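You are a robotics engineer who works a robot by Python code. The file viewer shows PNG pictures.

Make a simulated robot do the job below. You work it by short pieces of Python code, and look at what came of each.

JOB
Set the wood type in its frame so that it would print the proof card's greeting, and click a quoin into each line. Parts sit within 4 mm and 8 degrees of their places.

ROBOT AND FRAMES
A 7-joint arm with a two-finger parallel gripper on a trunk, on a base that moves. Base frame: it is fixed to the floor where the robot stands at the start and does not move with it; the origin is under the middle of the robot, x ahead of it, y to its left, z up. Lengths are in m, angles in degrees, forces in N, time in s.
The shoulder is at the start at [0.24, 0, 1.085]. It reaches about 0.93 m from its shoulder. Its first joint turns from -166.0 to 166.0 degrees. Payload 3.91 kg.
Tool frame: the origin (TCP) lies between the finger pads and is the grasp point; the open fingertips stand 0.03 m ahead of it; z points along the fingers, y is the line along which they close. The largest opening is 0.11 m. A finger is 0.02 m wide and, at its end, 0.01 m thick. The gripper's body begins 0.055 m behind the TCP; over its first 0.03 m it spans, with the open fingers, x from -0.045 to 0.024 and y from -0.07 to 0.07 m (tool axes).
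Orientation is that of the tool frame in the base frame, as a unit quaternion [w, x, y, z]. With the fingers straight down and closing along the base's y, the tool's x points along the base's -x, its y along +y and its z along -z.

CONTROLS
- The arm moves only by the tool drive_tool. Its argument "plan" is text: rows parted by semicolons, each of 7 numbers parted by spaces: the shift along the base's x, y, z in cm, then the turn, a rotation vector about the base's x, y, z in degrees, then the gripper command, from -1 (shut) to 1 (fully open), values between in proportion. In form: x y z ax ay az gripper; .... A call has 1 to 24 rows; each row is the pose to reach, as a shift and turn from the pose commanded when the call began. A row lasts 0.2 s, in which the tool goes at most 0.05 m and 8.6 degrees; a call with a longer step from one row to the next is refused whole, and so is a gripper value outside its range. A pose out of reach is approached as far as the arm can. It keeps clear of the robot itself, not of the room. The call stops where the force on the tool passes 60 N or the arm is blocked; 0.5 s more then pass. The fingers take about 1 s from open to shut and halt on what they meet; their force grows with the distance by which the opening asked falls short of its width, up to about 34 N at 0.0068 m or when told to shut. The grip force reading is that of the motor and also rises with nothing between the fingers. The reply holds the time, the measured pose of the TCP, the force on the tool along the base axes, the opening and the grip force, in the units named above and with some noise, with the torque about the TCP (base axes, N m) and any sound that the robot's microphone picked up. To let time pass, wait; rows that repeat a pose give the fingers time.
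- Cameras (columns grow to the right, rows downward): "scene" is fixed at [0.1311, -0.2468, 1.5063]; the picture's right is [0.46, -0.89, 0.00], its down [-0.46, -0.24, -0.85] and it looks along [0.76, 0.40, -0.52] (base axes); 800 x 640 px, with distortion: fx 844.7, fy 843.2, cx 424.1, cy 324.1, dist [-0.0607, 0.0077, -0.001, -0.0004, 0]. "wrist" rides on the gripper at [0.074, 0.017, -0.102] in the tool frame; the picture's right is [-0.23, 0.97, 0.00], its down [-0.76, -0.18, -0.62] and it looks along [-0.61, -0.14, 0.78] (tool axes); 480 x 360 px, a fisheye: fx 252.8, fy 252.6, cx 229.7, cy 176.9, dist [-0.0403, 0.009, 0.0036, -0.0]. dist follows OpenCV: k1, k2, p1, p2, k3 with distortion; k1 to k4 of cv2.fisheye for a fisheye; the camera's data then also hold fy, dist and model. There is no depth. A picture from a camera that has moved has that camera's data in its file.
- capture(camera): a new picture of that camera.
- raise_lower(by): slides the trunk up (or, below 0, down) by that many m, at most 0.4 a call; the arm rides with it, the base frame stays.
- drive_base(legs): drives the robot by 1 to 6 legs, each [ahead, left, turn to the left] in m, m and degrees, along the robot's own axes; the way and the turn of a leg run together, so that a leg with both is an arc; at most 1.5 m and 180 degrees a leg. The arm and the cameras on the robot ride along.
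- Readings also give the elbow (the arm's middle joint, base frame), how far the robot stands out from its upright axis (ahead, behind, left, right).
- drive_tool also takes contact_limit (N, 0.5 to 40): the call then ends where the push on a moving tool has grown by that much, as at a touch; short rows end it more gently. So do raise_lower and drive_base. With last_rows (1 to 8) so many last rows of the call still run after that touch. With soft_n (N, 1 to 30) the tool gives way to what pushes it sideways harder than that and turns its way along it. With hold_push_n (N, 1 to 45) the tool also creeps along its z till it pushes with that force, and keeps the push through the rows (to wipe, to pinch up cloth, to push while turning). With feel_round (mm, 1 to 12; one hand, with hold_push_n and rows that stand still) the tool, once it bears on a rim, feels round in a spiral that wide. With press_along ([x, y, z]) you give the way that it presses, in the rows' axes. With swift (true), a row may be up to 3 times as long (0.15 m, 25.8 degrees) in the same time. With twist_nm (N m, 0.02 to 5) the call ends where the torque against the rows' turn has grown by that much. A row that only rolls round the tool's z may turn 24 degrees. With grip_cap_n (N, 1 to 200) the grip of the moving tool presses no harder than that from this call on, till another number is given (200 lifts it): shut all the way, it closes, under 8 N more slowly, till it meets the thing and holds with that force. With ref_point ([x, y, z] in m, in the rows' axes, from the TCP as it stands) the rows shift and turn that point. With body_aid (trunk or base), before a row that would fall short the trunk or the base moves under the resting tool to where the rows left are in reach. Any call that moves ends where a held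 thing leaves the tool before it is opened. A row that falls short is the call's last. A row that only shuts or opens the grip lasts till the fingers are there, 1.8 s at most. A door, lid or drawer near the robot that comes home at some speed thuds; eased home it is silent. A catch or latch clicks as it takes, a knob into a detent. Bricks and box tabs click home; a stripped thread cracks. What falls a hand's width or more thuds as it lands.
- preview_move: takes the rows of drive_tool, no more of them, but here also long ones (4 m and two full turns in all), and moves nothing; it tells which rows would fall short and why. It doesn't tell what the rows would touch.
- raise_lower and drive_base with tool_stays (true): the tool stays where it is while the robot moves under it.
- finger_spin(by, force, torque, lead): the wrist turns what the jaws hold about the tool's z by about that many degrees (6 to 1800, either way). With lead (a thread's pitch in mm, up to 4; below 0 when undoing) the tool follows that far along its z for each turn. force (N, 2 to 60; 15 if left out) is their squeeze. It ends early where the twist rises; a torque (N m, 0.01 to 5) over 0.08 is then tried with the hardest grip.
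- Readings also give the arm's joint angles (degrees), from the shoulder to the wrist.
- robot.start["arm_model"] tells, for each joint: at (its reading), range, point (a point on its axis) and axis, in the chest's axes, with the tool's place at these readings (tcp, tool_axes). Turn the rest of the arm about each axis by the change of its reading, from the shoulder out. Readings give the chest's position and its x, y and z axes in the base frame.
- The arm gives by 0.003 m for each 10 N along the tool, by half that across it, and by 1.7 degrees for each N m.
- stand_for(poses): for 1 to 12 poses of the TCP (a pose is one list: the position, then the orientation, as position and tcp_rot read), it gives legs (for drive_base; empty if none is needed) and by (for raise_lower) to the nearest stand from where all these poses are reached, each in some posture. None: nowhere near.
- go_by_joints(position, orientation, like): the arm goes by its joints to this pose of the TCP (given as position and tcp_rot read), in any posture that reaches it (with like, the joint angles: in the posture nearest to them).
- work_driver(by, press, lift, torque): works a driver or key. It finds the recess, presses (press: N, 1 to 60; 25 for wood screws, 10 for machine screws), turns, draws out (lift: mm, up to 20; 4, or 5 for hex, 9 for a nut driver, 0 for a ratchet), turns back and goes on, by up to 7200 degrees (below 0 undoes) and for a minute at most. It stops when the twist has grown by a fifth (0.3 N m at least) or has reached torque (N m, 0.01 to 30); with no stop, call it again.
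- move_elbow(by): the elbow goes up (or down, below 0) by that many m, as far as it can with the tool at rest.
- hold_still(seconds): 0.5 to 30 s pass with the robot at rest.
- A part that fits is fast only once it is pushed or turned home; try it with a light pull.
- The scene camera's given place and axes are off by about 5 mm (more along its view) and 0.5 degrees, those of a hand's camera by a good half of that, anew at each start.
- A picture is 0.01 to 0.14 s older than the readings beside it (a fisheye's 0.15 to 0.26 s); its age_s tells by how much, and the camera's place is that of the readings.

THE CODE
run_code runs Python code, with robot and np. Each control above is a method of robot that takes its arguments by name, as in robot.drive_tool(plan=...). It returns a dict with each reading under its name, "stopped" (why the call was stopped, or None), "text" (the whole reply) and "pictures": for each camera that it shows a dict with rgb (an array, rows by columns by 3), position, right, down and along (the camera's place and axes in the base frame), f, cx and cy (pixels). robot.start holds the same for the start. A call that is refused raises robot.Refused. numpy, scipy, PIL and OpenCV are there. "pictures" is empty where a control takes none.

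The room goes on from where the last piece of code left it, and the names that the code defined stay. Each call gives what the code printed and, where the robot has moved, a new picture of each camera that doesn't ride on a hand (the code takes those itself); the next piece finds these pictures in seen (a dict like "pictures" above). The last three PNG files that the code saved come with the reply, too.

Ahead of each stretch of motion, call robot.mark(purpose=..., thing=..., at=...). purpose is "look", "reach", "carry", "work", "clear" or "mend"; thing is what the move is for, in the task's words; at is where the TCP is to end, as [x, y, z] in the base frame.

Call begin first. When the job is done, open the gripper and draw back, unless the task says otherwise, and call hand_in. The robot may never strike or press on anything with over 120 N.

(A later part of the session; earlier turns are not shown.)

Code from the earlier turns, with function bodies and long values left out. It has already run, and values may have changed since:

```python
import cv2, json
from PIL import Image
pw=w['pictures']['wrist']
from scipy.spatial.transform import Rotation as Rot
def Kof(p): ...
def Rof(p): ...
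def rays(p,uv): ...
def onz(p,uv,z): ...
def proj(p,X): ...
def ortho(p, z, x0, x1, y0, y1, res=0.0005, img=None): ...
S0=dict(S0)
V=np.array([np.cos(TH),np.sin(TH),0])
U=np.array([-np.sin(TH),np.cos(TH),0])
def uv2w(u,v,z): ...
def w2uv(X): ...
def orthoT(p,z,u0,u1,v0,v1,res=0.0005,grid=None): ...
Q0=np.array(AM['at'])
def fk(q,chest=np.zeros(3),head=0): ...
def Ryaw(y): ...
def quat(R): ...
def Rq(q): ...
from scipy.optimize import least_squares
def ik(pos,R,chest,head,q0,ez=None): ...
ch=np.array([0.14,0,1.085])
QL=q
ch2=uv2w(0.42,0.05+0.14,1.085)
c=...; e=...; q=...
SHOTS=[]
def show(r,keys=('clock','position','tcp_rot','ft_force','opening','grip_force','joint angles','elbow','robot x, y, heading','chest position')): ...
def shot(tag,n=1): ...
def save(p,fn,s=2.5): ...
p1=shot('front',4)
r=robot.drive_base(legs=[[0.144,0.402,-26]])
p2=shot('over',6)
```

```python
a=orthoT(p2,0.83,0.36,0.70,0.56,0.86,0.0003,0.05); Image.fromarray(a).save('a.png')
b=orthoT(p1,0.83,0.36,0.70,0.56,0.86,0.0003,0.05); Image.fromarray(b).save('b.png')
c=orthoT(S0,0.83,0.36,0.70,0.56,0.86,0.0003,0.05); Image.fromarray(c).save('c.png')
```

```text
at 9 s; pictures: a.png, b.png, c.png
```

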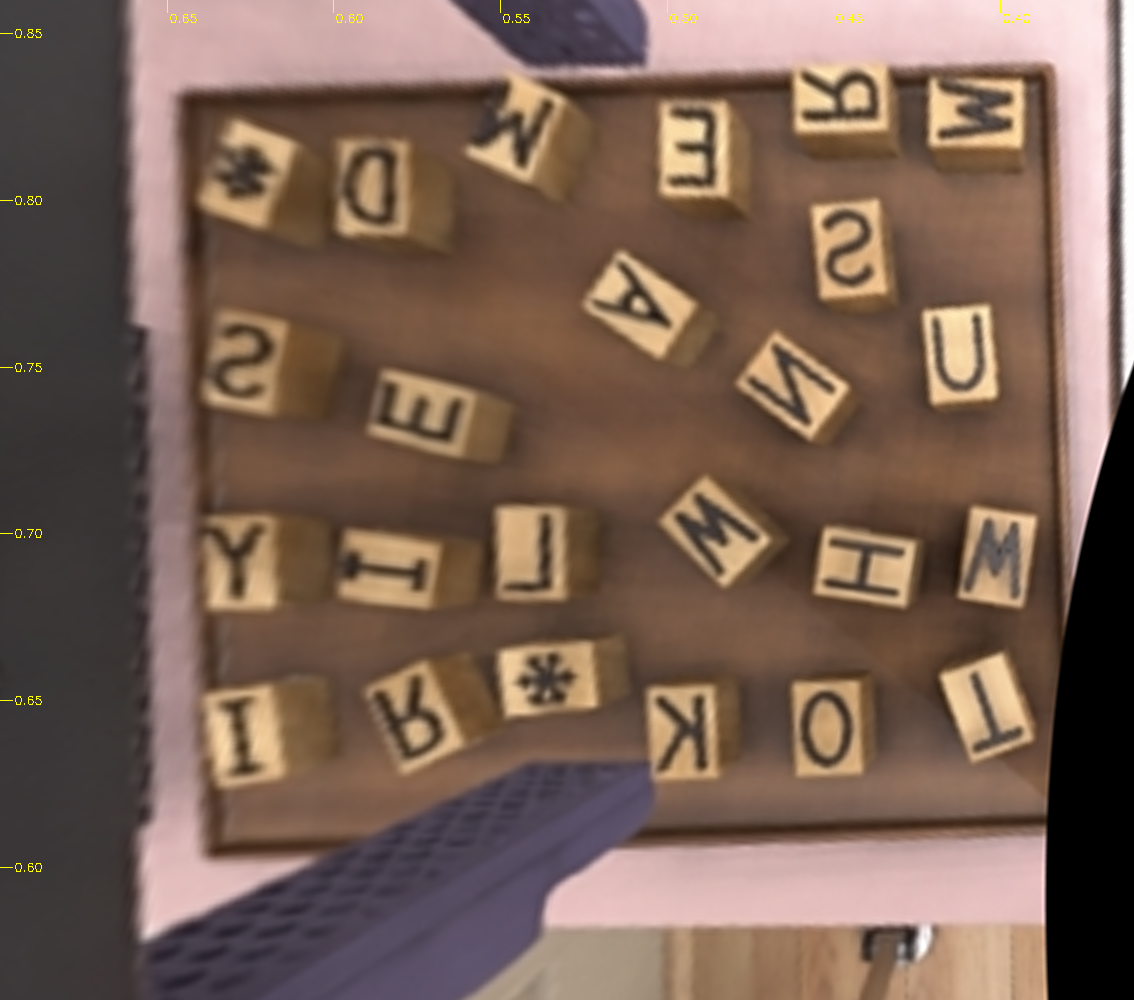

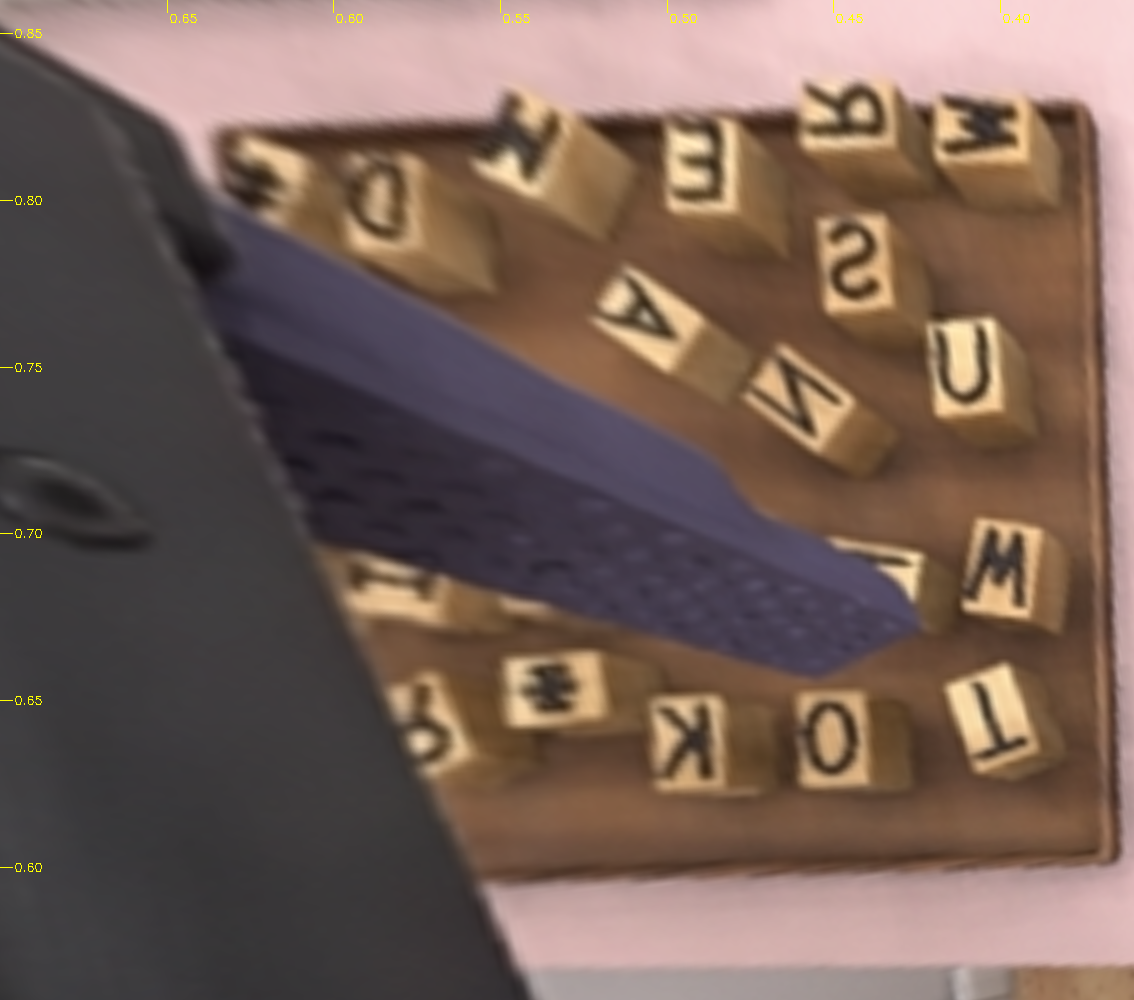

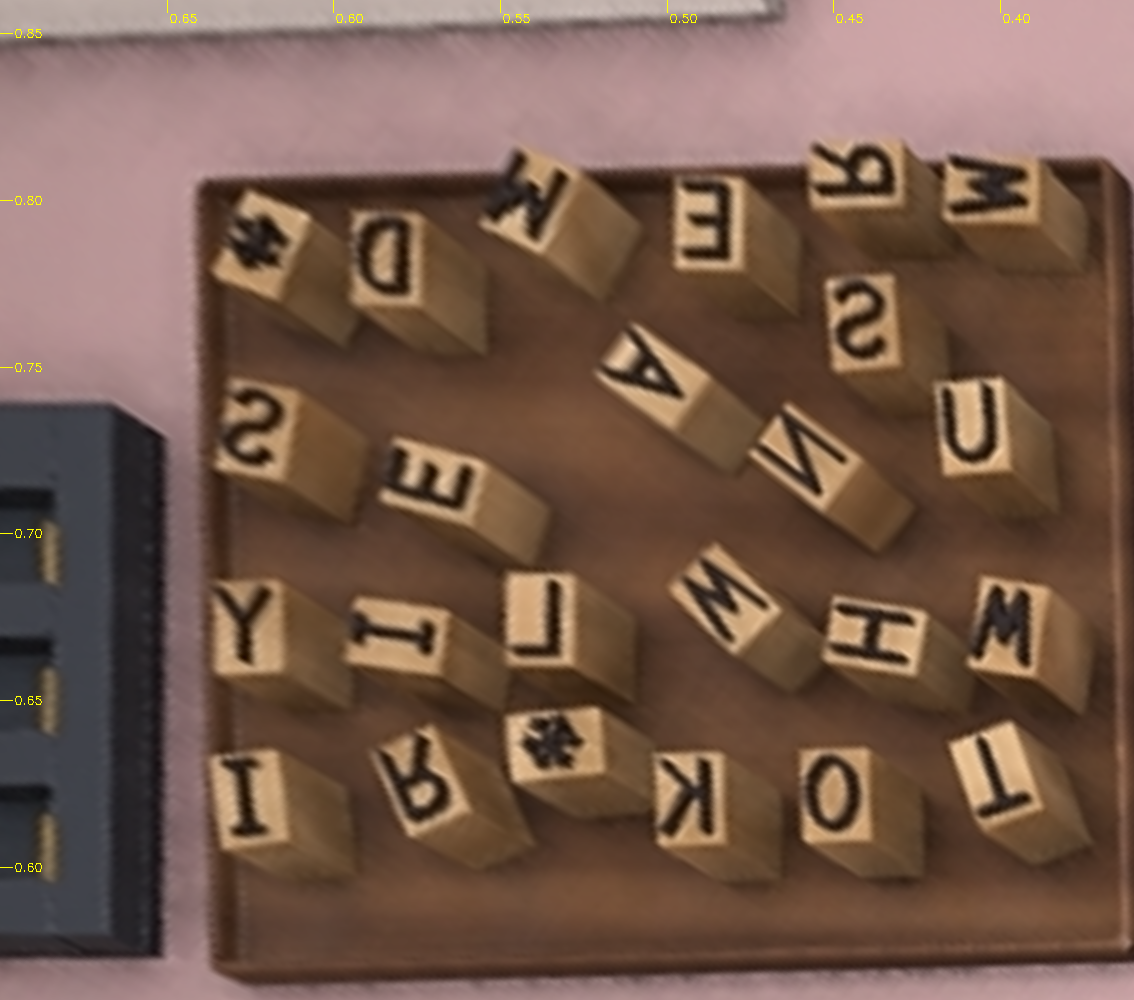

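```python
from scipy.ndimage import map_coordinates
from scipy.optimize import minimize
init={'F1':(250,177,-22),'D':(372,187,0),'M':(520,125,-30),'E1':(695,148,2),'R1':(842,100,-88),'W1':(975,112,92),'S1':(847,248,5),'U':(960,355,3),'A':(640,307,-125),'N':(793,388,52),'S2':(245,362,-5),'E2':(420,412,-100),'Y':(240,562,2),'I1':(388,568,85),'L':(530,553,1),'W2':(715,530,42),'H':(863,567,83),'W3':(997,556,-8),'I2':(245,735,7),'R2':(417,715,-152),'F2':(547,680,95),'K':(685,732,2),'O':(828,727,2),'T':(987,706,-160)}
B={k:np.array([0.70-0.0003*c,0.86-0.0003*r_,ph],float) for k,(c,r_,ph) in init.items()}
BW,BL=0.021,0.029
def baxes(ph):
    a=np.radians(ph); up=np.cos(a)*V+np.sin(a)*U; lf=-np.sin(a)*V+np.cos(a)*U; return up,lf
def corners(b,z,w=None,l=None):
    w=w or BW; l=l or BL
    up,lf=baxes(b[2]); c=uv2w(b[0],b[1],z)
    return np.array([c+up*l/2*s+lf*w/2*t for s,t in [(1,1),(1,-1),(-1,-1),(-1,1)]])
def gray(p):
    if 'g' not in p:
        a=p['rgb'].astype(float); p['g']=0.35*a[...,0]+0.55*a[...,1]+0.1*a[...,2]
    return p['g']
def samp(p,uv,g=None): return map_coordinates(gray(p) if g is None else g,[uv[:,1],uv[:,0]],order=1,mode='nearest')
def edgepts(C,n=12,m=0.1):
    P=[];Nn=[]; c=C.mean(0)
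    for i in range(4):
        a,b=C[i],C[(i+1)%4]; t=np.linspace(m,1-m,n)[:,None]; P.append(a+(b-a)*t)
        nn=(a+b)/2-c; Nn.append(np.tile(nn/np.linalg.norm(nn),(n,1)))
    return np.vstack(P),np.vstack(Nn)
def rscore(p,b,z,w=None,l=None,d=0.0008):
    P,Nn=edgepts(corners(b,z,w,l))
    e=samp(p,proj(p,P-Nn*d))-samp(p,proj(p,P+Nn*d))
    return np.mean(np.sqrt(np.maximum(e,0)+10))
def fitblock(p,b,z,rng=0.004,w=None,l=None,d=0.0008,aw=6):
    best=(-1,None)
    for du in np.arange(-rng,rng+1e-6,0.001):
        for dv in np.arange(-rng,rng+1e-6,0.001):
            for da in (-aw,0,aw):
                bb=b+[du,dv,da]; s=rscore(p,bb,z,w,l,max(d,0.0012))
                if s>best[0]: best=(s,bb)
    sc=np.array([0.001,0.001,3.])
    x=minimize(lambda x:-rscore(p,best[1]+x*sc,z,w,l,d),np.zeros(3),method='Nelder-Mead',options=dict(initial_simplex=np.vstack([np.zeros(3),np.eye(3)*0.6]),xatol=0.01,fatol=1e-4))
    return best[1]+x.x*sc,-x.fun
def drawq(p,Cs,s=3,col=(0,255,0),img=None):
    a=cv2.resize(p['rgb'],None,fx=s,fy=s,interpolation=cv2.INTER_CUBIC) if img is None else img
    for C in Cs:
        pts=np.vstack([C[i]+(C[(i+1)%len(C)]-C[i])*np.linspace(0,1,8)[:,None] for i in range(len(C))])
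        q=(proj(p,pts)+0.5)*s-0.5
        cv2.polylines(a,[(q*16).round().astype(np.int32)],True,col,1,cv2.LINE_AA,4)
    return a
F2={k:fitblock(p2,b,0.83,0.002)[0] for k,b in B.items()}
# sizes
for k in ['W3','H','U','T','O','N','S1','W2']:
    sc=np.array([0.001,0.001,3,0.001,0.001]); x0=np.r_[F2[k],BW,BL]
    x=minimize(lambda x:-rscore(p2,(x0+x*sc)[:3],0.83,*(x0+x*sc)[3:],0.0006),np.zeros(5),method='Nelder-Mead',options=dict(initial_simplex=np.vstack([np.zeros(5),np.eye(5)*0.6])))
    print(k,(x0+x.x*sc).round(4))
Image.fromarray(drawq(p2,[corners(b,0.83) for b in F2.values()],4)[:950,380:1400]).save('a.png')
```

```text
W3 [ 0.4009  0.6929 -8.369   0.0199  0.0277]
H [4.40700e-01 6.90200e-01 8.04703e+01 2.01000e-02 2.80000e-02]
U [0.4121 0.7538 5.5937 0.0201 0.0281]
T [ 4.041000e-01  6.478000e-01 -1.600203e+02  2.010000e-02  2.800000e-02]
O [0.4519 0.6416 2.0073 0.02   0.0281]
N [4.62400e-01 7.44500e-01 5.30128e+01 2.01000e-02 2.80000e-02]
S1 [0.4454 0.7853 5.3877 0.0199 0.028 ]
W2 [4.85800e-01 7.00800e-01 4.51657e+01 2.03000e-02 2.80000e-02]
at 9 s; pictures: a.png
```

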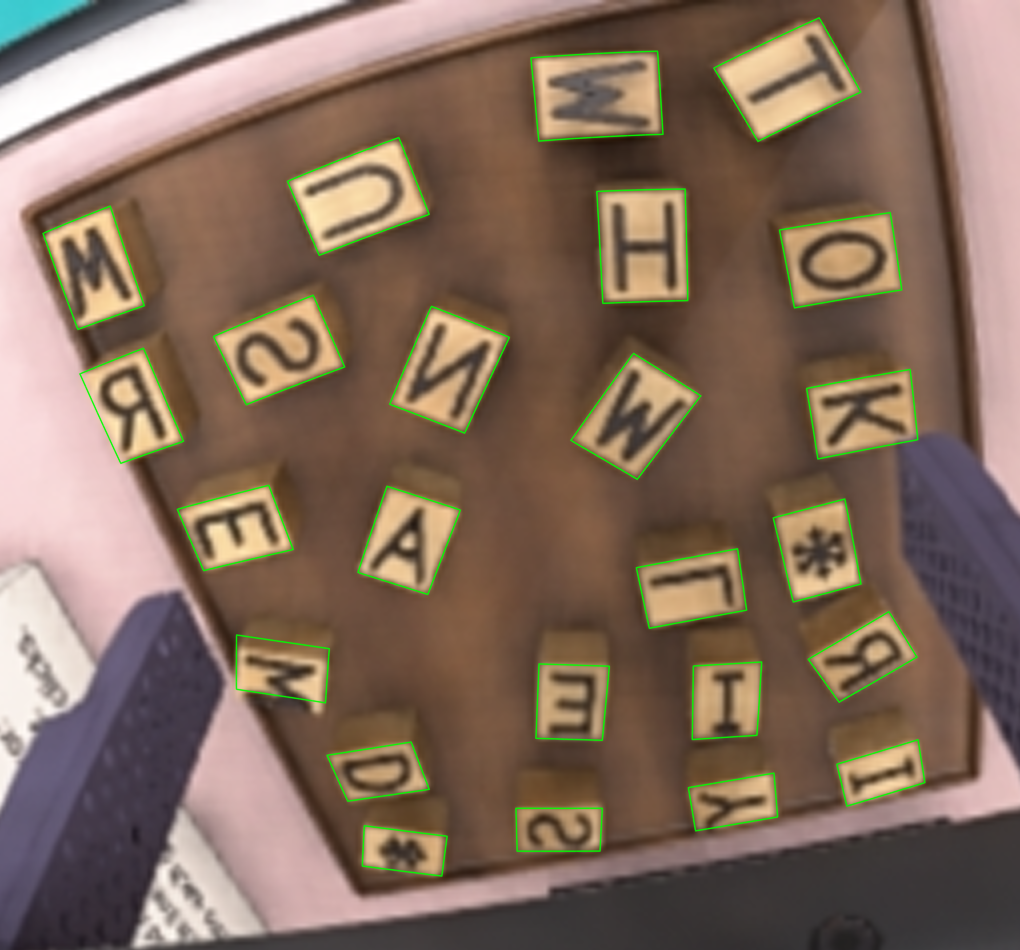

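```python
BW,BL=0.020,0.028
B['M'][:2]+=[0.001,0.0]
F2={k:fitblock(p2,b,0.83,0.002)[0] for k,b in B.items()}
vis1=['T','O','K','F2','W3','U','N','A','S1','W1','R1','E1']
F1={k:fitblock(p1,F2[k]+[-0.0015,-0.004,0],0.83,0.002)[0] for k in vis1}
FS={k:fitblock(S0,F2[k]+[-0.004,-0.0215,0],0.83,0.002,d=0.0012)[0] for k in B}
for k in B: print(k,F2[k].round(4),((F1[k]-F2[k])*[1000,1000,1]).round(1) if k in F1 else '',((FS[k]-F2[k])*[1000,1000,1]).round(1))
Image.fromarray(drawq(p1,[corners(b,0.83) for b in F1.values()],4)[350:1000,100:800]).save('a.png')
Image.fromarray(drawq(S0,[corners(b,0.83) for b in FS.values()],4)[1440:2200,1120:2240]).save('b.png')
Image.fromarray(drawq(p2,[corners(b,0.83) for b in F2.values()],4)[:950,380:1400]).save('c.png')
```

```text
F1 [  0.6257   0.8077 -20.7721]  [ -4.1 -21.   -1.2]
D [ 0.5881  0.804  -0.6098]  [ -3.9 -21.3  -0. ]
M [  0.5423   0.821  -26.4193]  [ -3.5 -21.5  -4.4]
E1 [ 0.4918  0.8157 -0.8828] [-2.2 -5.2  0.2] [ -4.4 -22.3  -0.5]
R1 [  0.4479   0.8306 -88.494 ] [-1.6 -5.6  5.8] [ -4.6 -22.7   1.3]
W1 [ 0.4072  0.8263 88.4117] [-1.5 -5.3  2.2] [ -4.4 -23.1   2.1]
S1 [0.4455 0.7853 5.4927] [-1.8 -4.   0.4] [ -4.  -21.7  -0.7]
U [0.4121 0.7538 5.4962] [-1.6 -3.8  1.1] [ -3.6 -21.6  -0.3]
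A [   0.5082    0.7687 -124.1576] [-2.7 -4.4 -0.1] [ -3.7 -21.6  -1.8]
N [ 0.4625  0.7445 53.1501] [-2.3 -4.   0.1] [ -3.8 -21.4  -0.3]
S2 [  0.6267   0.7516 -11.7932]  [ -3.6 -20.3   0.5]
E2 [   0.5739    0.7363 -103.7778]  [ -4.1 -20.7  -1.2]
Y [0.6278 0.6914 1.9785]  [ -2.3 -19.4  -0.4]
I1 [ 0.5832  0.689  81.2684]  [ -2.6 -19.7  -0.2]
L [ 0.5408  0.6941 -0.1859]  [ -2.7 -19.9  -0.4]
W2 [ 0.4857  0.7008 45.0679]  [ -3.  -20.6   0.4]
H [ 0.4407  0.69   81.2884]  [ -2.9 -20.5  -0.9]
W3 [ 0.4009  0.693  -8.8741] [-1.4 -3.4  0.6] [ -3.2 -20.9   0.2]
I2 [0.6268 0.6392 9.0811]  [ -1.6 -18.6  -2.6]
R2 [   0.5761    0.6448 -155.0791]  [ -2.  -19.4  -0.4]
F2 [ 0.5357  0.6565 95.6672] [-2.2 -3.2  0.7] [ -2.2 -19.5  -0.9]
K [0.4953 0.6403 2.9965] [-1.8 -3.3 -0. ] [ -2.1 -19.9  -1.2]
O [0.4519 0.6417 1.9691] [-1.6 -3.5 -0.3] [ -2.2 -20.   -0.2]
T [   0.4041    0.6478 -160.0962] [-1.5 -3.2 -0.2] [ -2.7 -20.4  -0.1]
at 9 s; pictures: a.png, b.png, c.png
```

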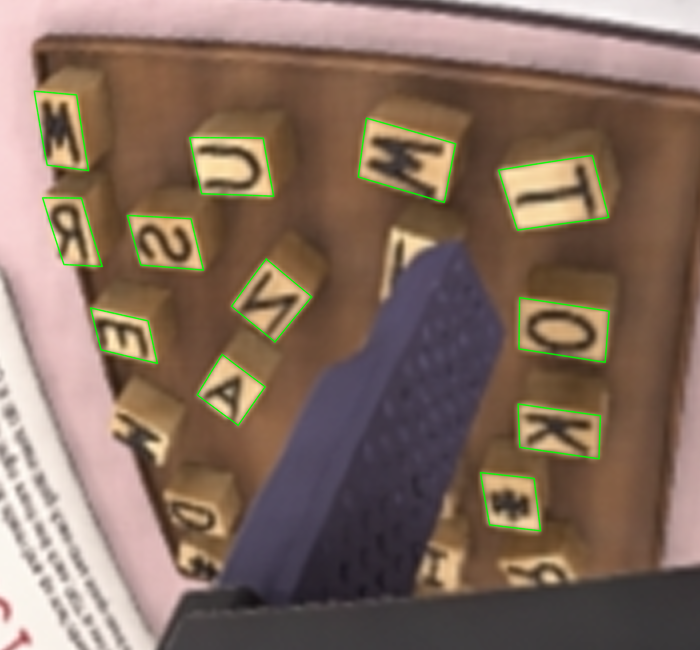

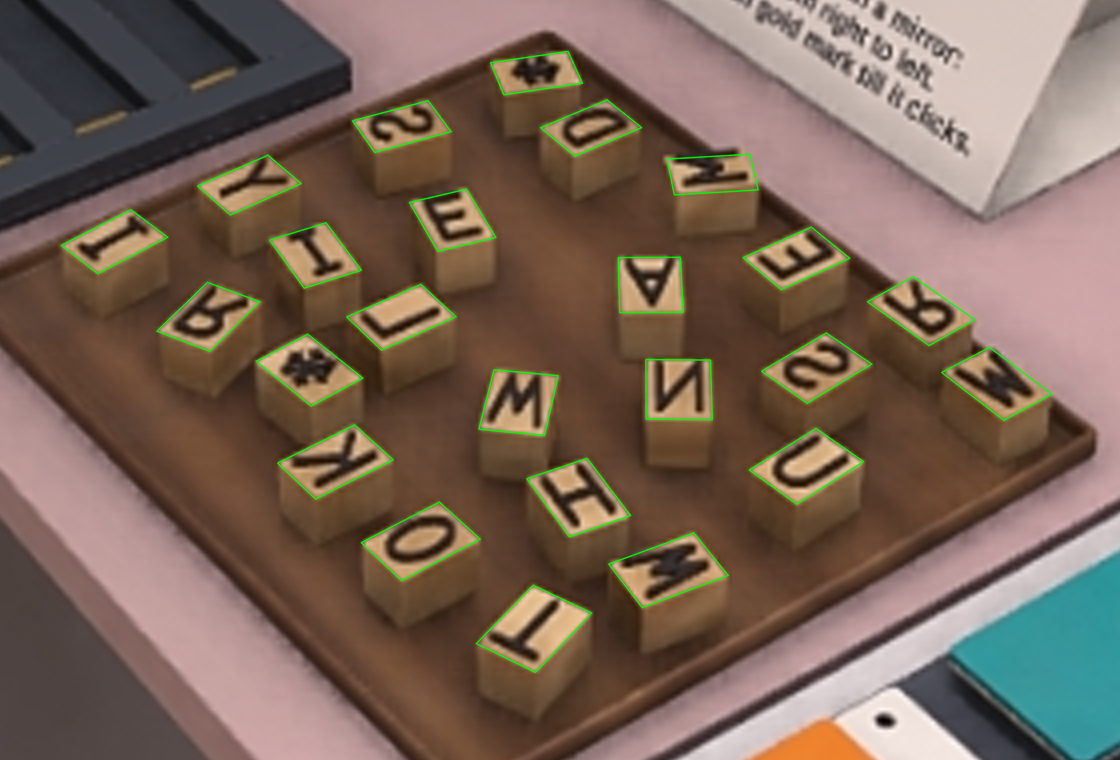

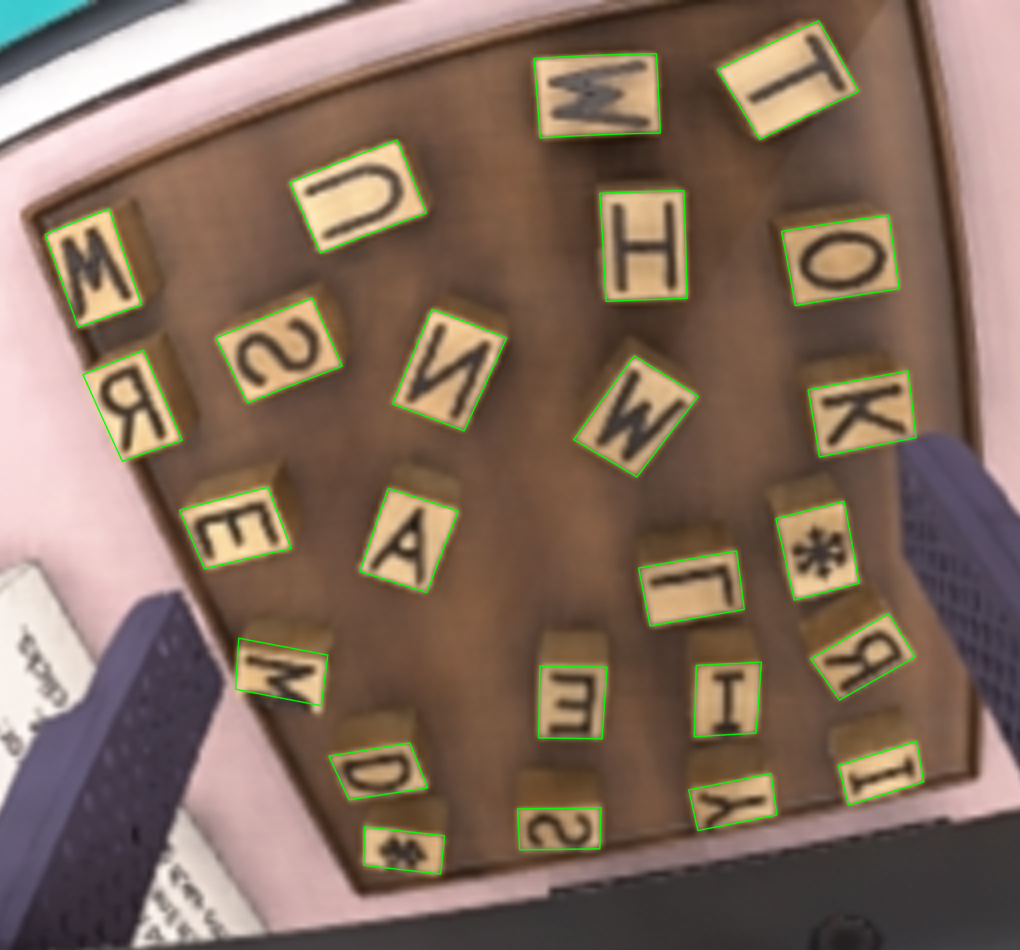

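```python
# nominal hand-eye from the readings
Rt=Rq([0,0,1,0]); HE_R=Rt.T@Rof(pw); HE_t=Rt.T@(pw['position']-np.array(robot.start['position']))
print(HE_R.round(4),HE_t)
Rt2=Rq(r['tcp_rot']); print((Rt2.T@Rof(p2)).round(4),Rt2.T@(p2['position']-np.array(r['position'])))
def orth(R):
    u_,s_,v_=np.linalg.svd(R); return u_@v_
def adj(p,x):
    # x: shift (m) and turn (rad), both in the camera's own axes
    R=orth(Rof(p)); q=dict(p); q['position']=np.array(p['position'])+R@x[:3]
    R2=R@Rot.from_rotvec(x[3:6]).as_matrix(); q['right'],q['down'],q['along']=R2.T; return q
OBS=[]  # (view, name, corners px, weight)
def addobs(p,pv,F,z,skip=()):
    for k,b in F.items():
        if k not in skip: OBS.append((p,k,proj(pv,corners(b,z))))
S0['tag']='scene'
addobs(p1,p1,F1,0.83,('R1','W1')); addobs(p2,p2,F2,0.83,('M','R1')); addobs(S0,S0,FS,0.83,('M',))
CAL={'he':np.zeros(6),'sc':np.zeros(6),'z':0.83}
def BA(verbose=True):
    names=sorted({o[1] for o in OBS}); views=[]
    for o in OBS:
        if o[0]['tag']!='scene' and not any(o[0] is v for v in views): views.append(o[0])
    nb=len(names); nv=len(views)
    vi={id(v):i for i,v in enumerate(views)}; ni={k:i for i,k in enumerate(names)}
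    grp={}
    for o in OBS: grp.setdefault(id(o[0]),[]).append(o)
    SC=np.array([1e-3]*3+[1e-3]*3)
    def unpack(x): return x[:6]*SC,x[6:12]*SC,x[12]*1e-3,x[13:13+3*nb].reshape(nb,3)*[1e-3,1e-3,1],x[13+3*nb:].reshape(nv,6)*SC
    def res(x):
        he,sc,z,bl,vn=unpack(x); out=[]; Cs=[corners(b,z) for b in bl]
        for g in grp.values():
            p=g[0][0]
            pv=adj(p,sc) if p['tag']=='scene' else adj(p,he+vn[vi[id(p)]])
            out.append((proj(pv,np.vstack([Cs[ni[o[1]]] for o in g]))-np.vstack([o[2] for o in g])).ravel()/0.5)
        out+= [he/np.array([.003]*3+[.005]*3),sc/np.array([.005,.005,.012]+[.009]*3),(vn/np.array([.0004]*3+[.0015]*3)).ravel()]
        return np.concatenate(out)
    x0=np.r_[CAL['he']/SC,CAL['sc']/SC,CAL['z']*1e3,np.ravel([B[k]*[1e3,1e3,1] for k in names]),np.zeros(6*nv)]
    s=least_squares(res,x0,loss='soft_l1')
    he,sc,z,bl,vn=unpack(s.x); CAL.update(he=he,sc=sc,z=z)
    for k,b in zip(names,bl): B[k]=b
    for v,n in zip(views,vn): v['vn']=n
    if verbose:
        sd=np.sqrt(np.diag(np.linalg.inv(s.jac.T@s.jac)))
        print('he',(he*1e3).round(2),'sd',sd[:6].round(2)); print('sc',(sc*1e3).round(1),'z',round(z,4),sd[12].round(2),'rms px',(np.sqrt(np.mean(s.fun**2))*0.5).round(3))
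        print('vn',(vn*1e3).round(2).tolist())
B.update(F2); BA()
def cal(p): return adj(p,CAL['sc']) if p['tag']=='scene' else adj(p,CAL['he']+p.get('vn',0))
Sc=cal(S0)
Image.fromarray(orthoT(Sc,CAL['z']-0.012,0.62,0.93,0.55,0.82,0.0003,0.02)).save('a.png')
```

```text
[[-0.2253 -0.7619 -0.6073]
 [ 0.9743 -0.1754 -0.1412]
 [ 0.0011 -0.6235  0.7818]] [ 0.0734  0.0176 -0.1034]
[[-0.2277 -0.7617 -0.6066]
 [ 0.9737 -0.1764 -0.1441]
 [ 0.0028 -0.6234  0.7818]] [ 0.07302591  0.01751928 -0.10405221]
he [-0.8  -4.44 -1.27  0.41 -4.2   0.87] sd [1.96 3.27 2.95 2.78 3.98 3.87]
sc [  7.   -3.3   6.7   1.3   8.9 -11.3] z 0.8282 3.75 rms px 0.134
vn [[-0.13, 0.18, -0.09, -0.96, -1.38, -0.41], [0.11, -0.25, 0.07, 1.02, 0.83, 0.49]]
at 9 s; pictures: a.png
```

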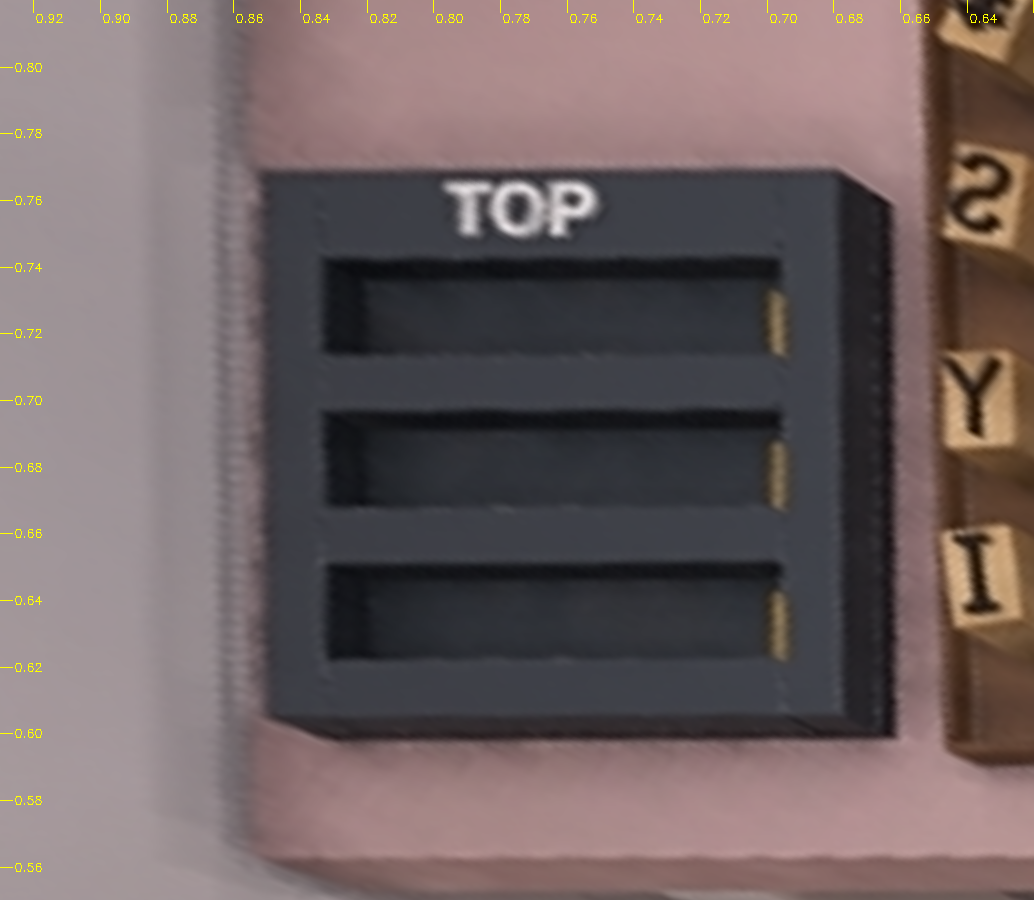

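```python
def cut(pv,b,z,half=0.02,res=0.0002,fl=False):
    up,lf=baxes(b[2]); c=uv2w(b[0],b[1],z); t=np.arange(half,-half,-res)
    A_,L_=np.meshgrid(t,t,indexing='ij'); X=c+A_.ravel()[:,None]*up+L_.ravel()[:,None]*lf
    q=proj(pv,X).astype(np.float32)
    return cv2.remap(pv['rgb'],q[:,0].reshape(A_.shape),q[:,1].reshape(A_.shape),cv2.INTER_CUBIC)
def sheet(tiles,n=6):
    h,w_=tiles[0].shape[:2]
    while len(tiles)%n: tiles.append(np.zeros_like(tiles[0]))
    return np.vstack([np.hstack(tiles[i:i+n]) for i in range(0,len(tiles),n)])
need=['F1','M','R2','A','W3','F2','R1','E1','T','N','I1','W2','S2','E2','H','S1','I2','W1']
B['M']=F2['M']+np.mean([B[k]-F2[k] for k in ('D','E1','A')],0)
def lab(a,k): a=a.copy(); cv2.putText(a,k,(3,16),0,0.6,(0,255,0),1); return a
Image.fromarray(sheet([lab(cut(cal(p2),B[k],CAL['z']+0.001),k) for k in need])).save('a.png')
Image.fromarray(sheet([lab(cut(cal(v),B[k],CAL['z']+0.001,0.024,0.00015),k) for k in ('M','W1') for v in (p2,p1,S0)],3)).save('b.png')
for k in need: print(k,B[k].round(4))
```

```text
F1 [  0.6201   0.8083 -21.2408]
M [  0.537    0.8213 -26.6899]
R2 [   0.571     0.6455 -155.2806]
A [   0.5029    0.769  -124.7918]
W3 [ 0.396   0.6931 -8.7419]
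F2 [ 0.5307  0.6572 95.469 ]
R1 [  0.4425   0.8307 -86.9679]
E1 [ 0.4865  0.8158 -1.0616]
T [   0.3993    0.648  -160.2609]
N [ 0.4572  0.7447 52.9684]
I1 [ 0.578   0.6897 81.1203]
W2 [ 0.4807  0.7011 45.1619]
S2 [  0.621    0.7523 -11.5143]
E2 [   0.5683    0.7368 -104.332 ]
H [ 0.4358  0.6903 80.9144]
S1 [0.4403 0.7856 5.3097]
I2 [0.6215 0.6403 7.8081]
W1 [ 0.402   0.8263 89.1653]
at 9 s; pictures: a.png, b.png
```

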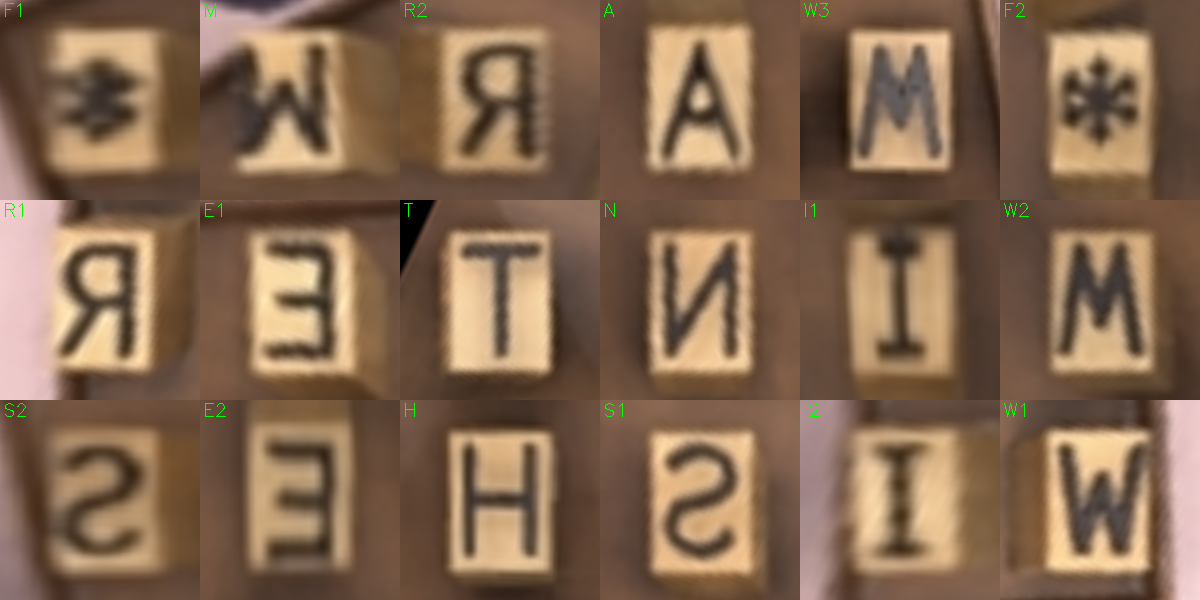

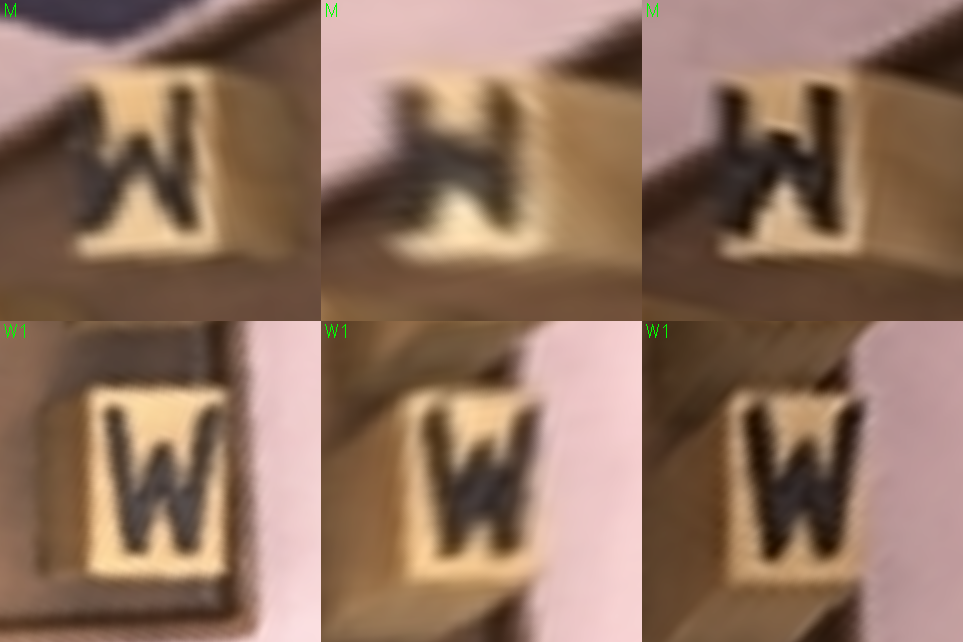

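```python
for k in ('M','W3','W2'):
    B[k][2]=(B[k][2]+360)%360-180
    for i,o in enumerate(OBS):
        if o[1]==k: OBS[i]=(o[0],k,o[2][[2,3,0,1]])
def alpha_of(R): 
    x=R[:,0]; return np.degrees(np.arctan2(x@V,-(x@U)))
CMD={'p':w2uv(np.array(r['position'])),'a':alpha_of(Rq(r['tcp_rot'])),'o':0.11}
print(CMD)
LAST={'r':r}
def gcmd(o): return float(np.clip(o/0.055-1,-1,1))
def plan_of(rows):
    out=[]
    for u,v,z,a,o in rows:
        d=(uv2w(u,v,z)-uv2w(*CMD['p']))*100
        out.append('%.4f %.4f %.4f 0 0 %.3f %.4f'%(d[0],d[1],d[2],a-CMD['a'],gcmd(o)))
    return '; '.join(out)
def run(rows,quiet=False,**kw):
    r=robot.drive_tool(plan=plan_of(rows),**kw); LAST['r']=r
    m=w2uv(np.array(r['position'])); u,v,z,a,o=rows[-1]
    am=alpha_of(Rq(r['tcp_rot'])); am=a+(am-a+180)%360-180
    if r['stopped']: CMD.update(p=m,a=am,o=o)
    else: CMD.update(p=np.array([u,v,z]),a=a,o=o)
    extra=[l for l in r['text'].split('\n') if l.split(':')[0] not in ('clock','position','tcp_rot','ft_force','moment','opening','grip_force','joint angles','elbow','trunk travel left (down, up)','robot x, y, heading','stands out','chest position','chest axes')]
    if not quiet or r['stopped']:
        zt=Rq(r['tcp_rot'])[:,2]
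        print('t%.1f uvz %s a %.1f err %s tilt %s F %s open %.4f grip %.1f J %s el %s %s'%(r['clock'],m.round(4),am,((m-[u,v,z])*1e3).round(1),np.degrees(w2uv(zt)[:2]).round(2),w2uv(np.array(r['ft_force'])).round(1),r['opening'],r['grip_force'],np.round(r['joint angles']).astype(int).tolist(),w2uv(np.array(r['elbow'])).round(2),extra))
    return r
def ease(s): s=np.clip(s,0,1); return s*s*(3-2*s)
def trap(s,f=0.25):
    s=np.clip(s,0,1); vm=1/(1-f)
    return np.where(s<f,vm*s*s/(2*f),np.where(s>1-f,1-vm*(1-s)**2/(2*f),vm*(s-f/2)))
def line(p,a=None,o=None,n=None,step=0.035):
    p=np.array(p,float); a=CMD['a'] if a is None else a; o=CMD['o'] if o is None else o
    if n is None: n=int(max(2,np.ceil(max(np.linalg.norm(p-CMD['p'])/step,abs(a-CMD['a'])/8.4)*1.34)))
    return [(*(CMD['p']+(p-CMD['p'])*trap(s)),CMD['a']+(a-CMD['a'])*trap(s),o) for s in np.arange(1,n+1)/n]
def mark(purpose,thing,p): robot.mark(purpose=purpose,thing=thing,at=[round(float(x),4) for x in uv2w(*p)])
b=B['F1']; tgt=[b[0],b[1],0.89]
mark('reach','snowflake type',tgt)
r=run(line(tgt,b[2],0.042))
p3=shot('hF1',6); save(p3,'a.png',3)
```

```text
{'p': array([0.4581677 , 0.71902178, 0.9697    ]), 'a': np.float64(0.26574012925665447), 'o': 0.11}
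t11.1 uvz [0.6201 0.8083 0.8892] a -21.3 err [ 0.  -0.1 -0.8] tilt [-0.49  0.02] F [-0.   0.4  0.6] open 0.0426 grip 0.0 J [24, 96, -95, 90, 96, -86, -2] el [0.31 0.63 1.12] ["joints allow a turn about the tool's z of: [180.0, -170.0]"]
at 11 s; pictures: scene, a.png
```

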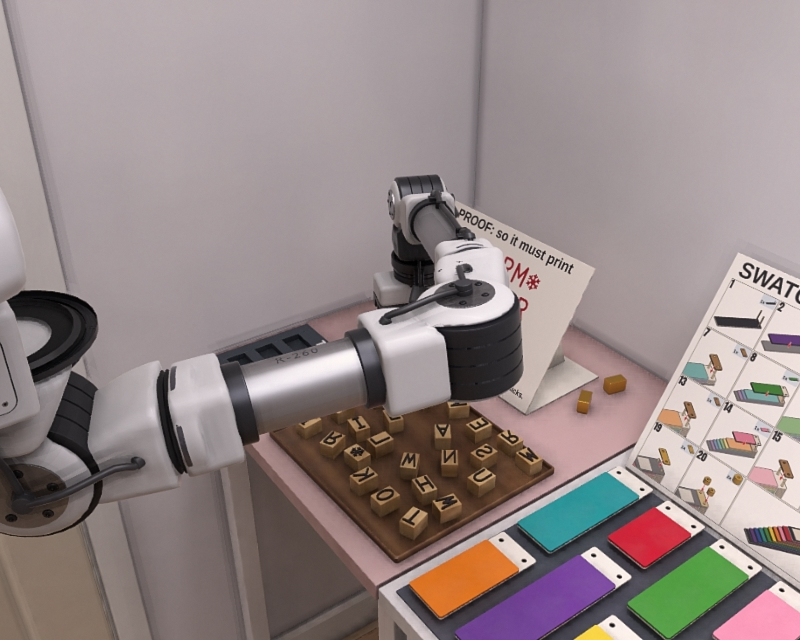

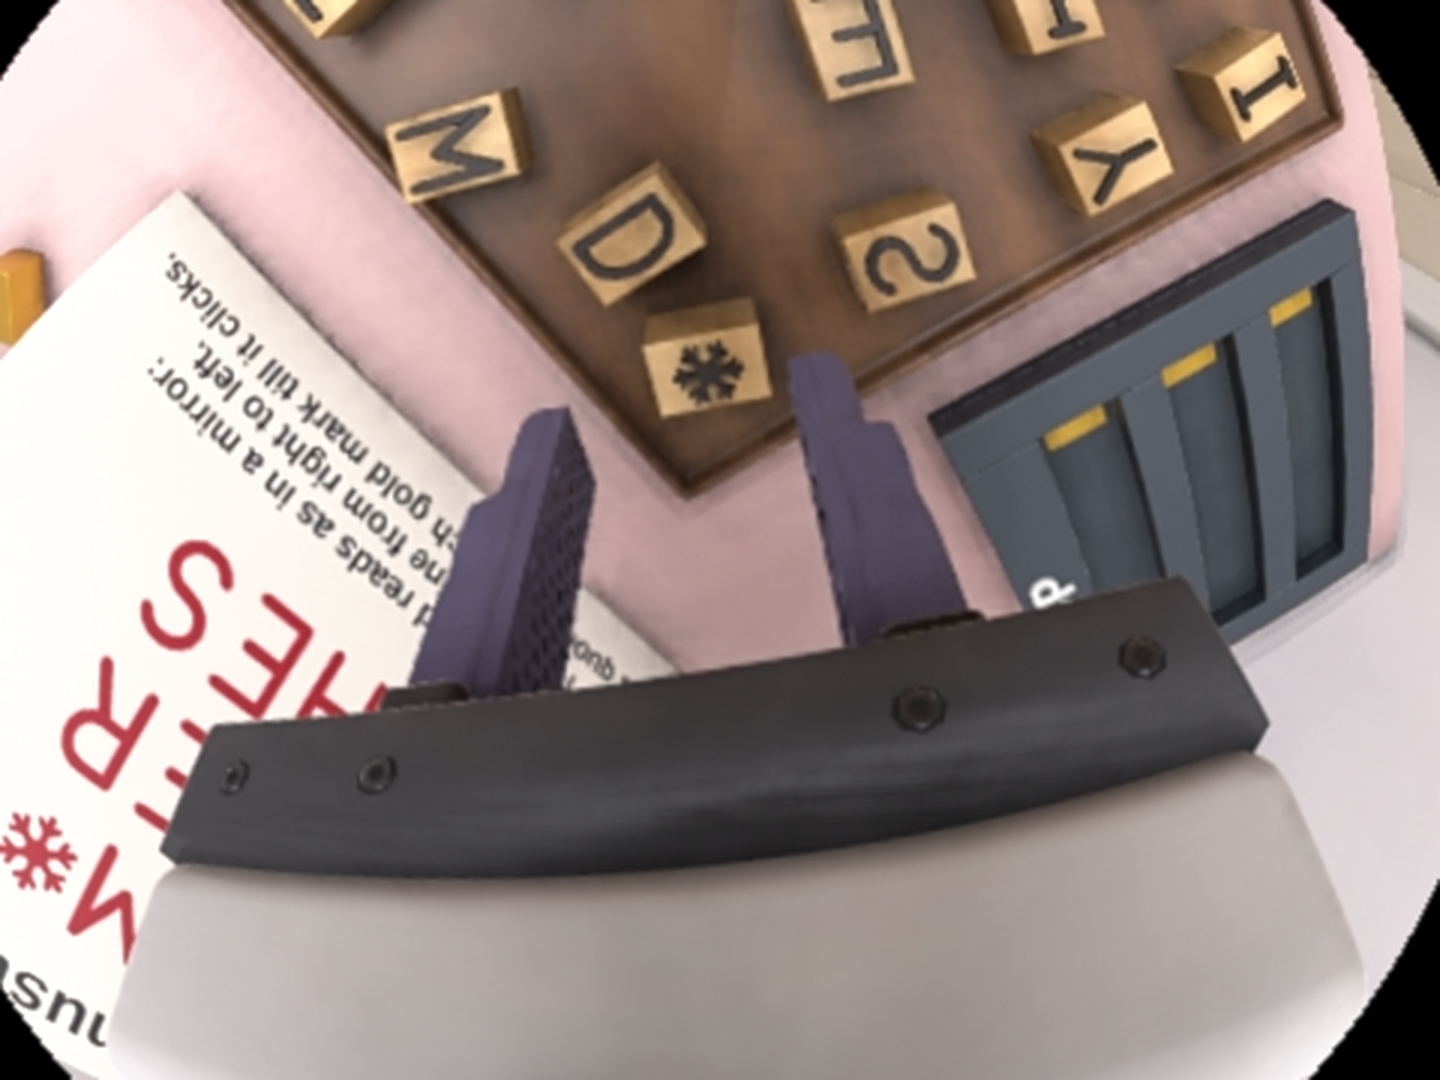

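```python
TRAY=set(B)
def toolpose(p):
    R=orth(Rof(p))@orth(HE_R).T
    return np.array(p['position'])-R@HE_t,R
def occluded(p,X,o):
    # true where the ray from the camera to X passes the fingers or the body
    t,R=toolpose(p); pv=adj(p,CAL['he']); c=R.T@(pv['position']-t); Xt=(np.array(X)-t)@R
    s=np.linspace(0.1,1,60)[:,None,None]; Q=c+(Xt-c)*s
    x,y,z=Q[...,0],np.abs(Q[...,1]),Q[...,2]
    fin=(np.abs(x)<0.013)&(y>o/2-0.002)&(y<o/2+np.where(z>0.005,0.013,0.022))&(z<0.033)&(z>-0.06)
    body=(x<0.027)&(x>-0.05)&(y<0.075)&(z<-0.052)&(z>-0.12)
    return (fin|body).any(0)
def inview(p,X,m=4):
    q=proj(cal(p),X); return (q[:,0]>m)&(q[:,0]<479-m)&(q[:,1]>m)&(q[:,1]<359)&(np.hypot(q[:,0]-p['cx'],q[:,1]-p['cy'])<250)
def seeblocks(p,o,rng=0.002,add=True,maxang=52,names=None):
    pv=cal(p); out={}
    for k in sorted(names or TRAY):
        C=corners(B[k],CAL['z']); d=C.mean(0)-pv['position']
        if np.degrees(np.arctan2(np.hypot(d[0],d[1]),-d[2]))>maxang: continue
        if not inview(p,C).all() or occluded(p,edgepts(C,4,0)[0],o).any(): continue
        f,s=fitblock(pv,B[k],CAL['z'],rng,d=0.0006,aw=2); out[k]=f
        if add: OBS.append((p,k,proj(pv,corners(f,CAL['z']))))
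    print({k:((f-B[k])*[1e3,1e3,1]).round(1).tolist() for k,f in out.items()})
    return out
f3=seeblocks(p3,0.0426,0.003); BA()
def fingerpts(p,o):
    t,R=toolpose(p)
    return [np.array([t+R@np.array(v) for v in [(0.01,s*o/2,0.03),(-0.01,s*o/2,0.03),(-0.01,s*o/2,-0.04),(0.01,s*o/2,-0.04)]]) for s in (1,-1)]+[np.array([t+R@np.array(v) for v in [(0.01,s*o/2,0.03),(0.01,s*(o/2+0.01),0.03),(0.01,s*(o/2+0.01),0.0),(0.01,s*o/2,0)]]) for s in (1,-1)]
a=drawq(cal(p3),[corners(B[k],CAL['z']) for k in f3],5); a=drawq(adj(p3,CAL['he']),fingerpts(p3,0.0426),5,(255,255,0),a)
Image.fromarray(a[300:1250,550:1750]).save('a.png')
a=drawq(adj(p2,CAL['he']),fingerpts(p2,0.110),5,(255,255,0)); Image.fromarray(a[450:1250,350:2100]).save('b.png')
```

```text
{'D': [2.1, -1.7, -0.1], 'F1': [1.4, -1.4, -0.3], 'M': [1.7, -2.2, 2.2], 'S2': [1.2, -0.2, 0.6], 'Y': [1.9, 0.9, -0.3]}
he [-3.86 -2.93 -0.55  2.73 -1.03  2.05] sd [1.64 2.92 2.72 2.6  3.28 3.71]
sc [  8.7  -5.3   9.7   0.    8.1 -10.8] z 0.8273 3.47 rms px 0.185
vn [[-0.18, 0.06, -0.08, -0.58, -2.04, -0.42], [0.36, -0.17, 1.57, 0.56, 1.23, 0.91], [-0.16, 0.07, -0.52, 0.24, 0.17, -0.21]]
at 11 s; pictures: a.png, b.png
```

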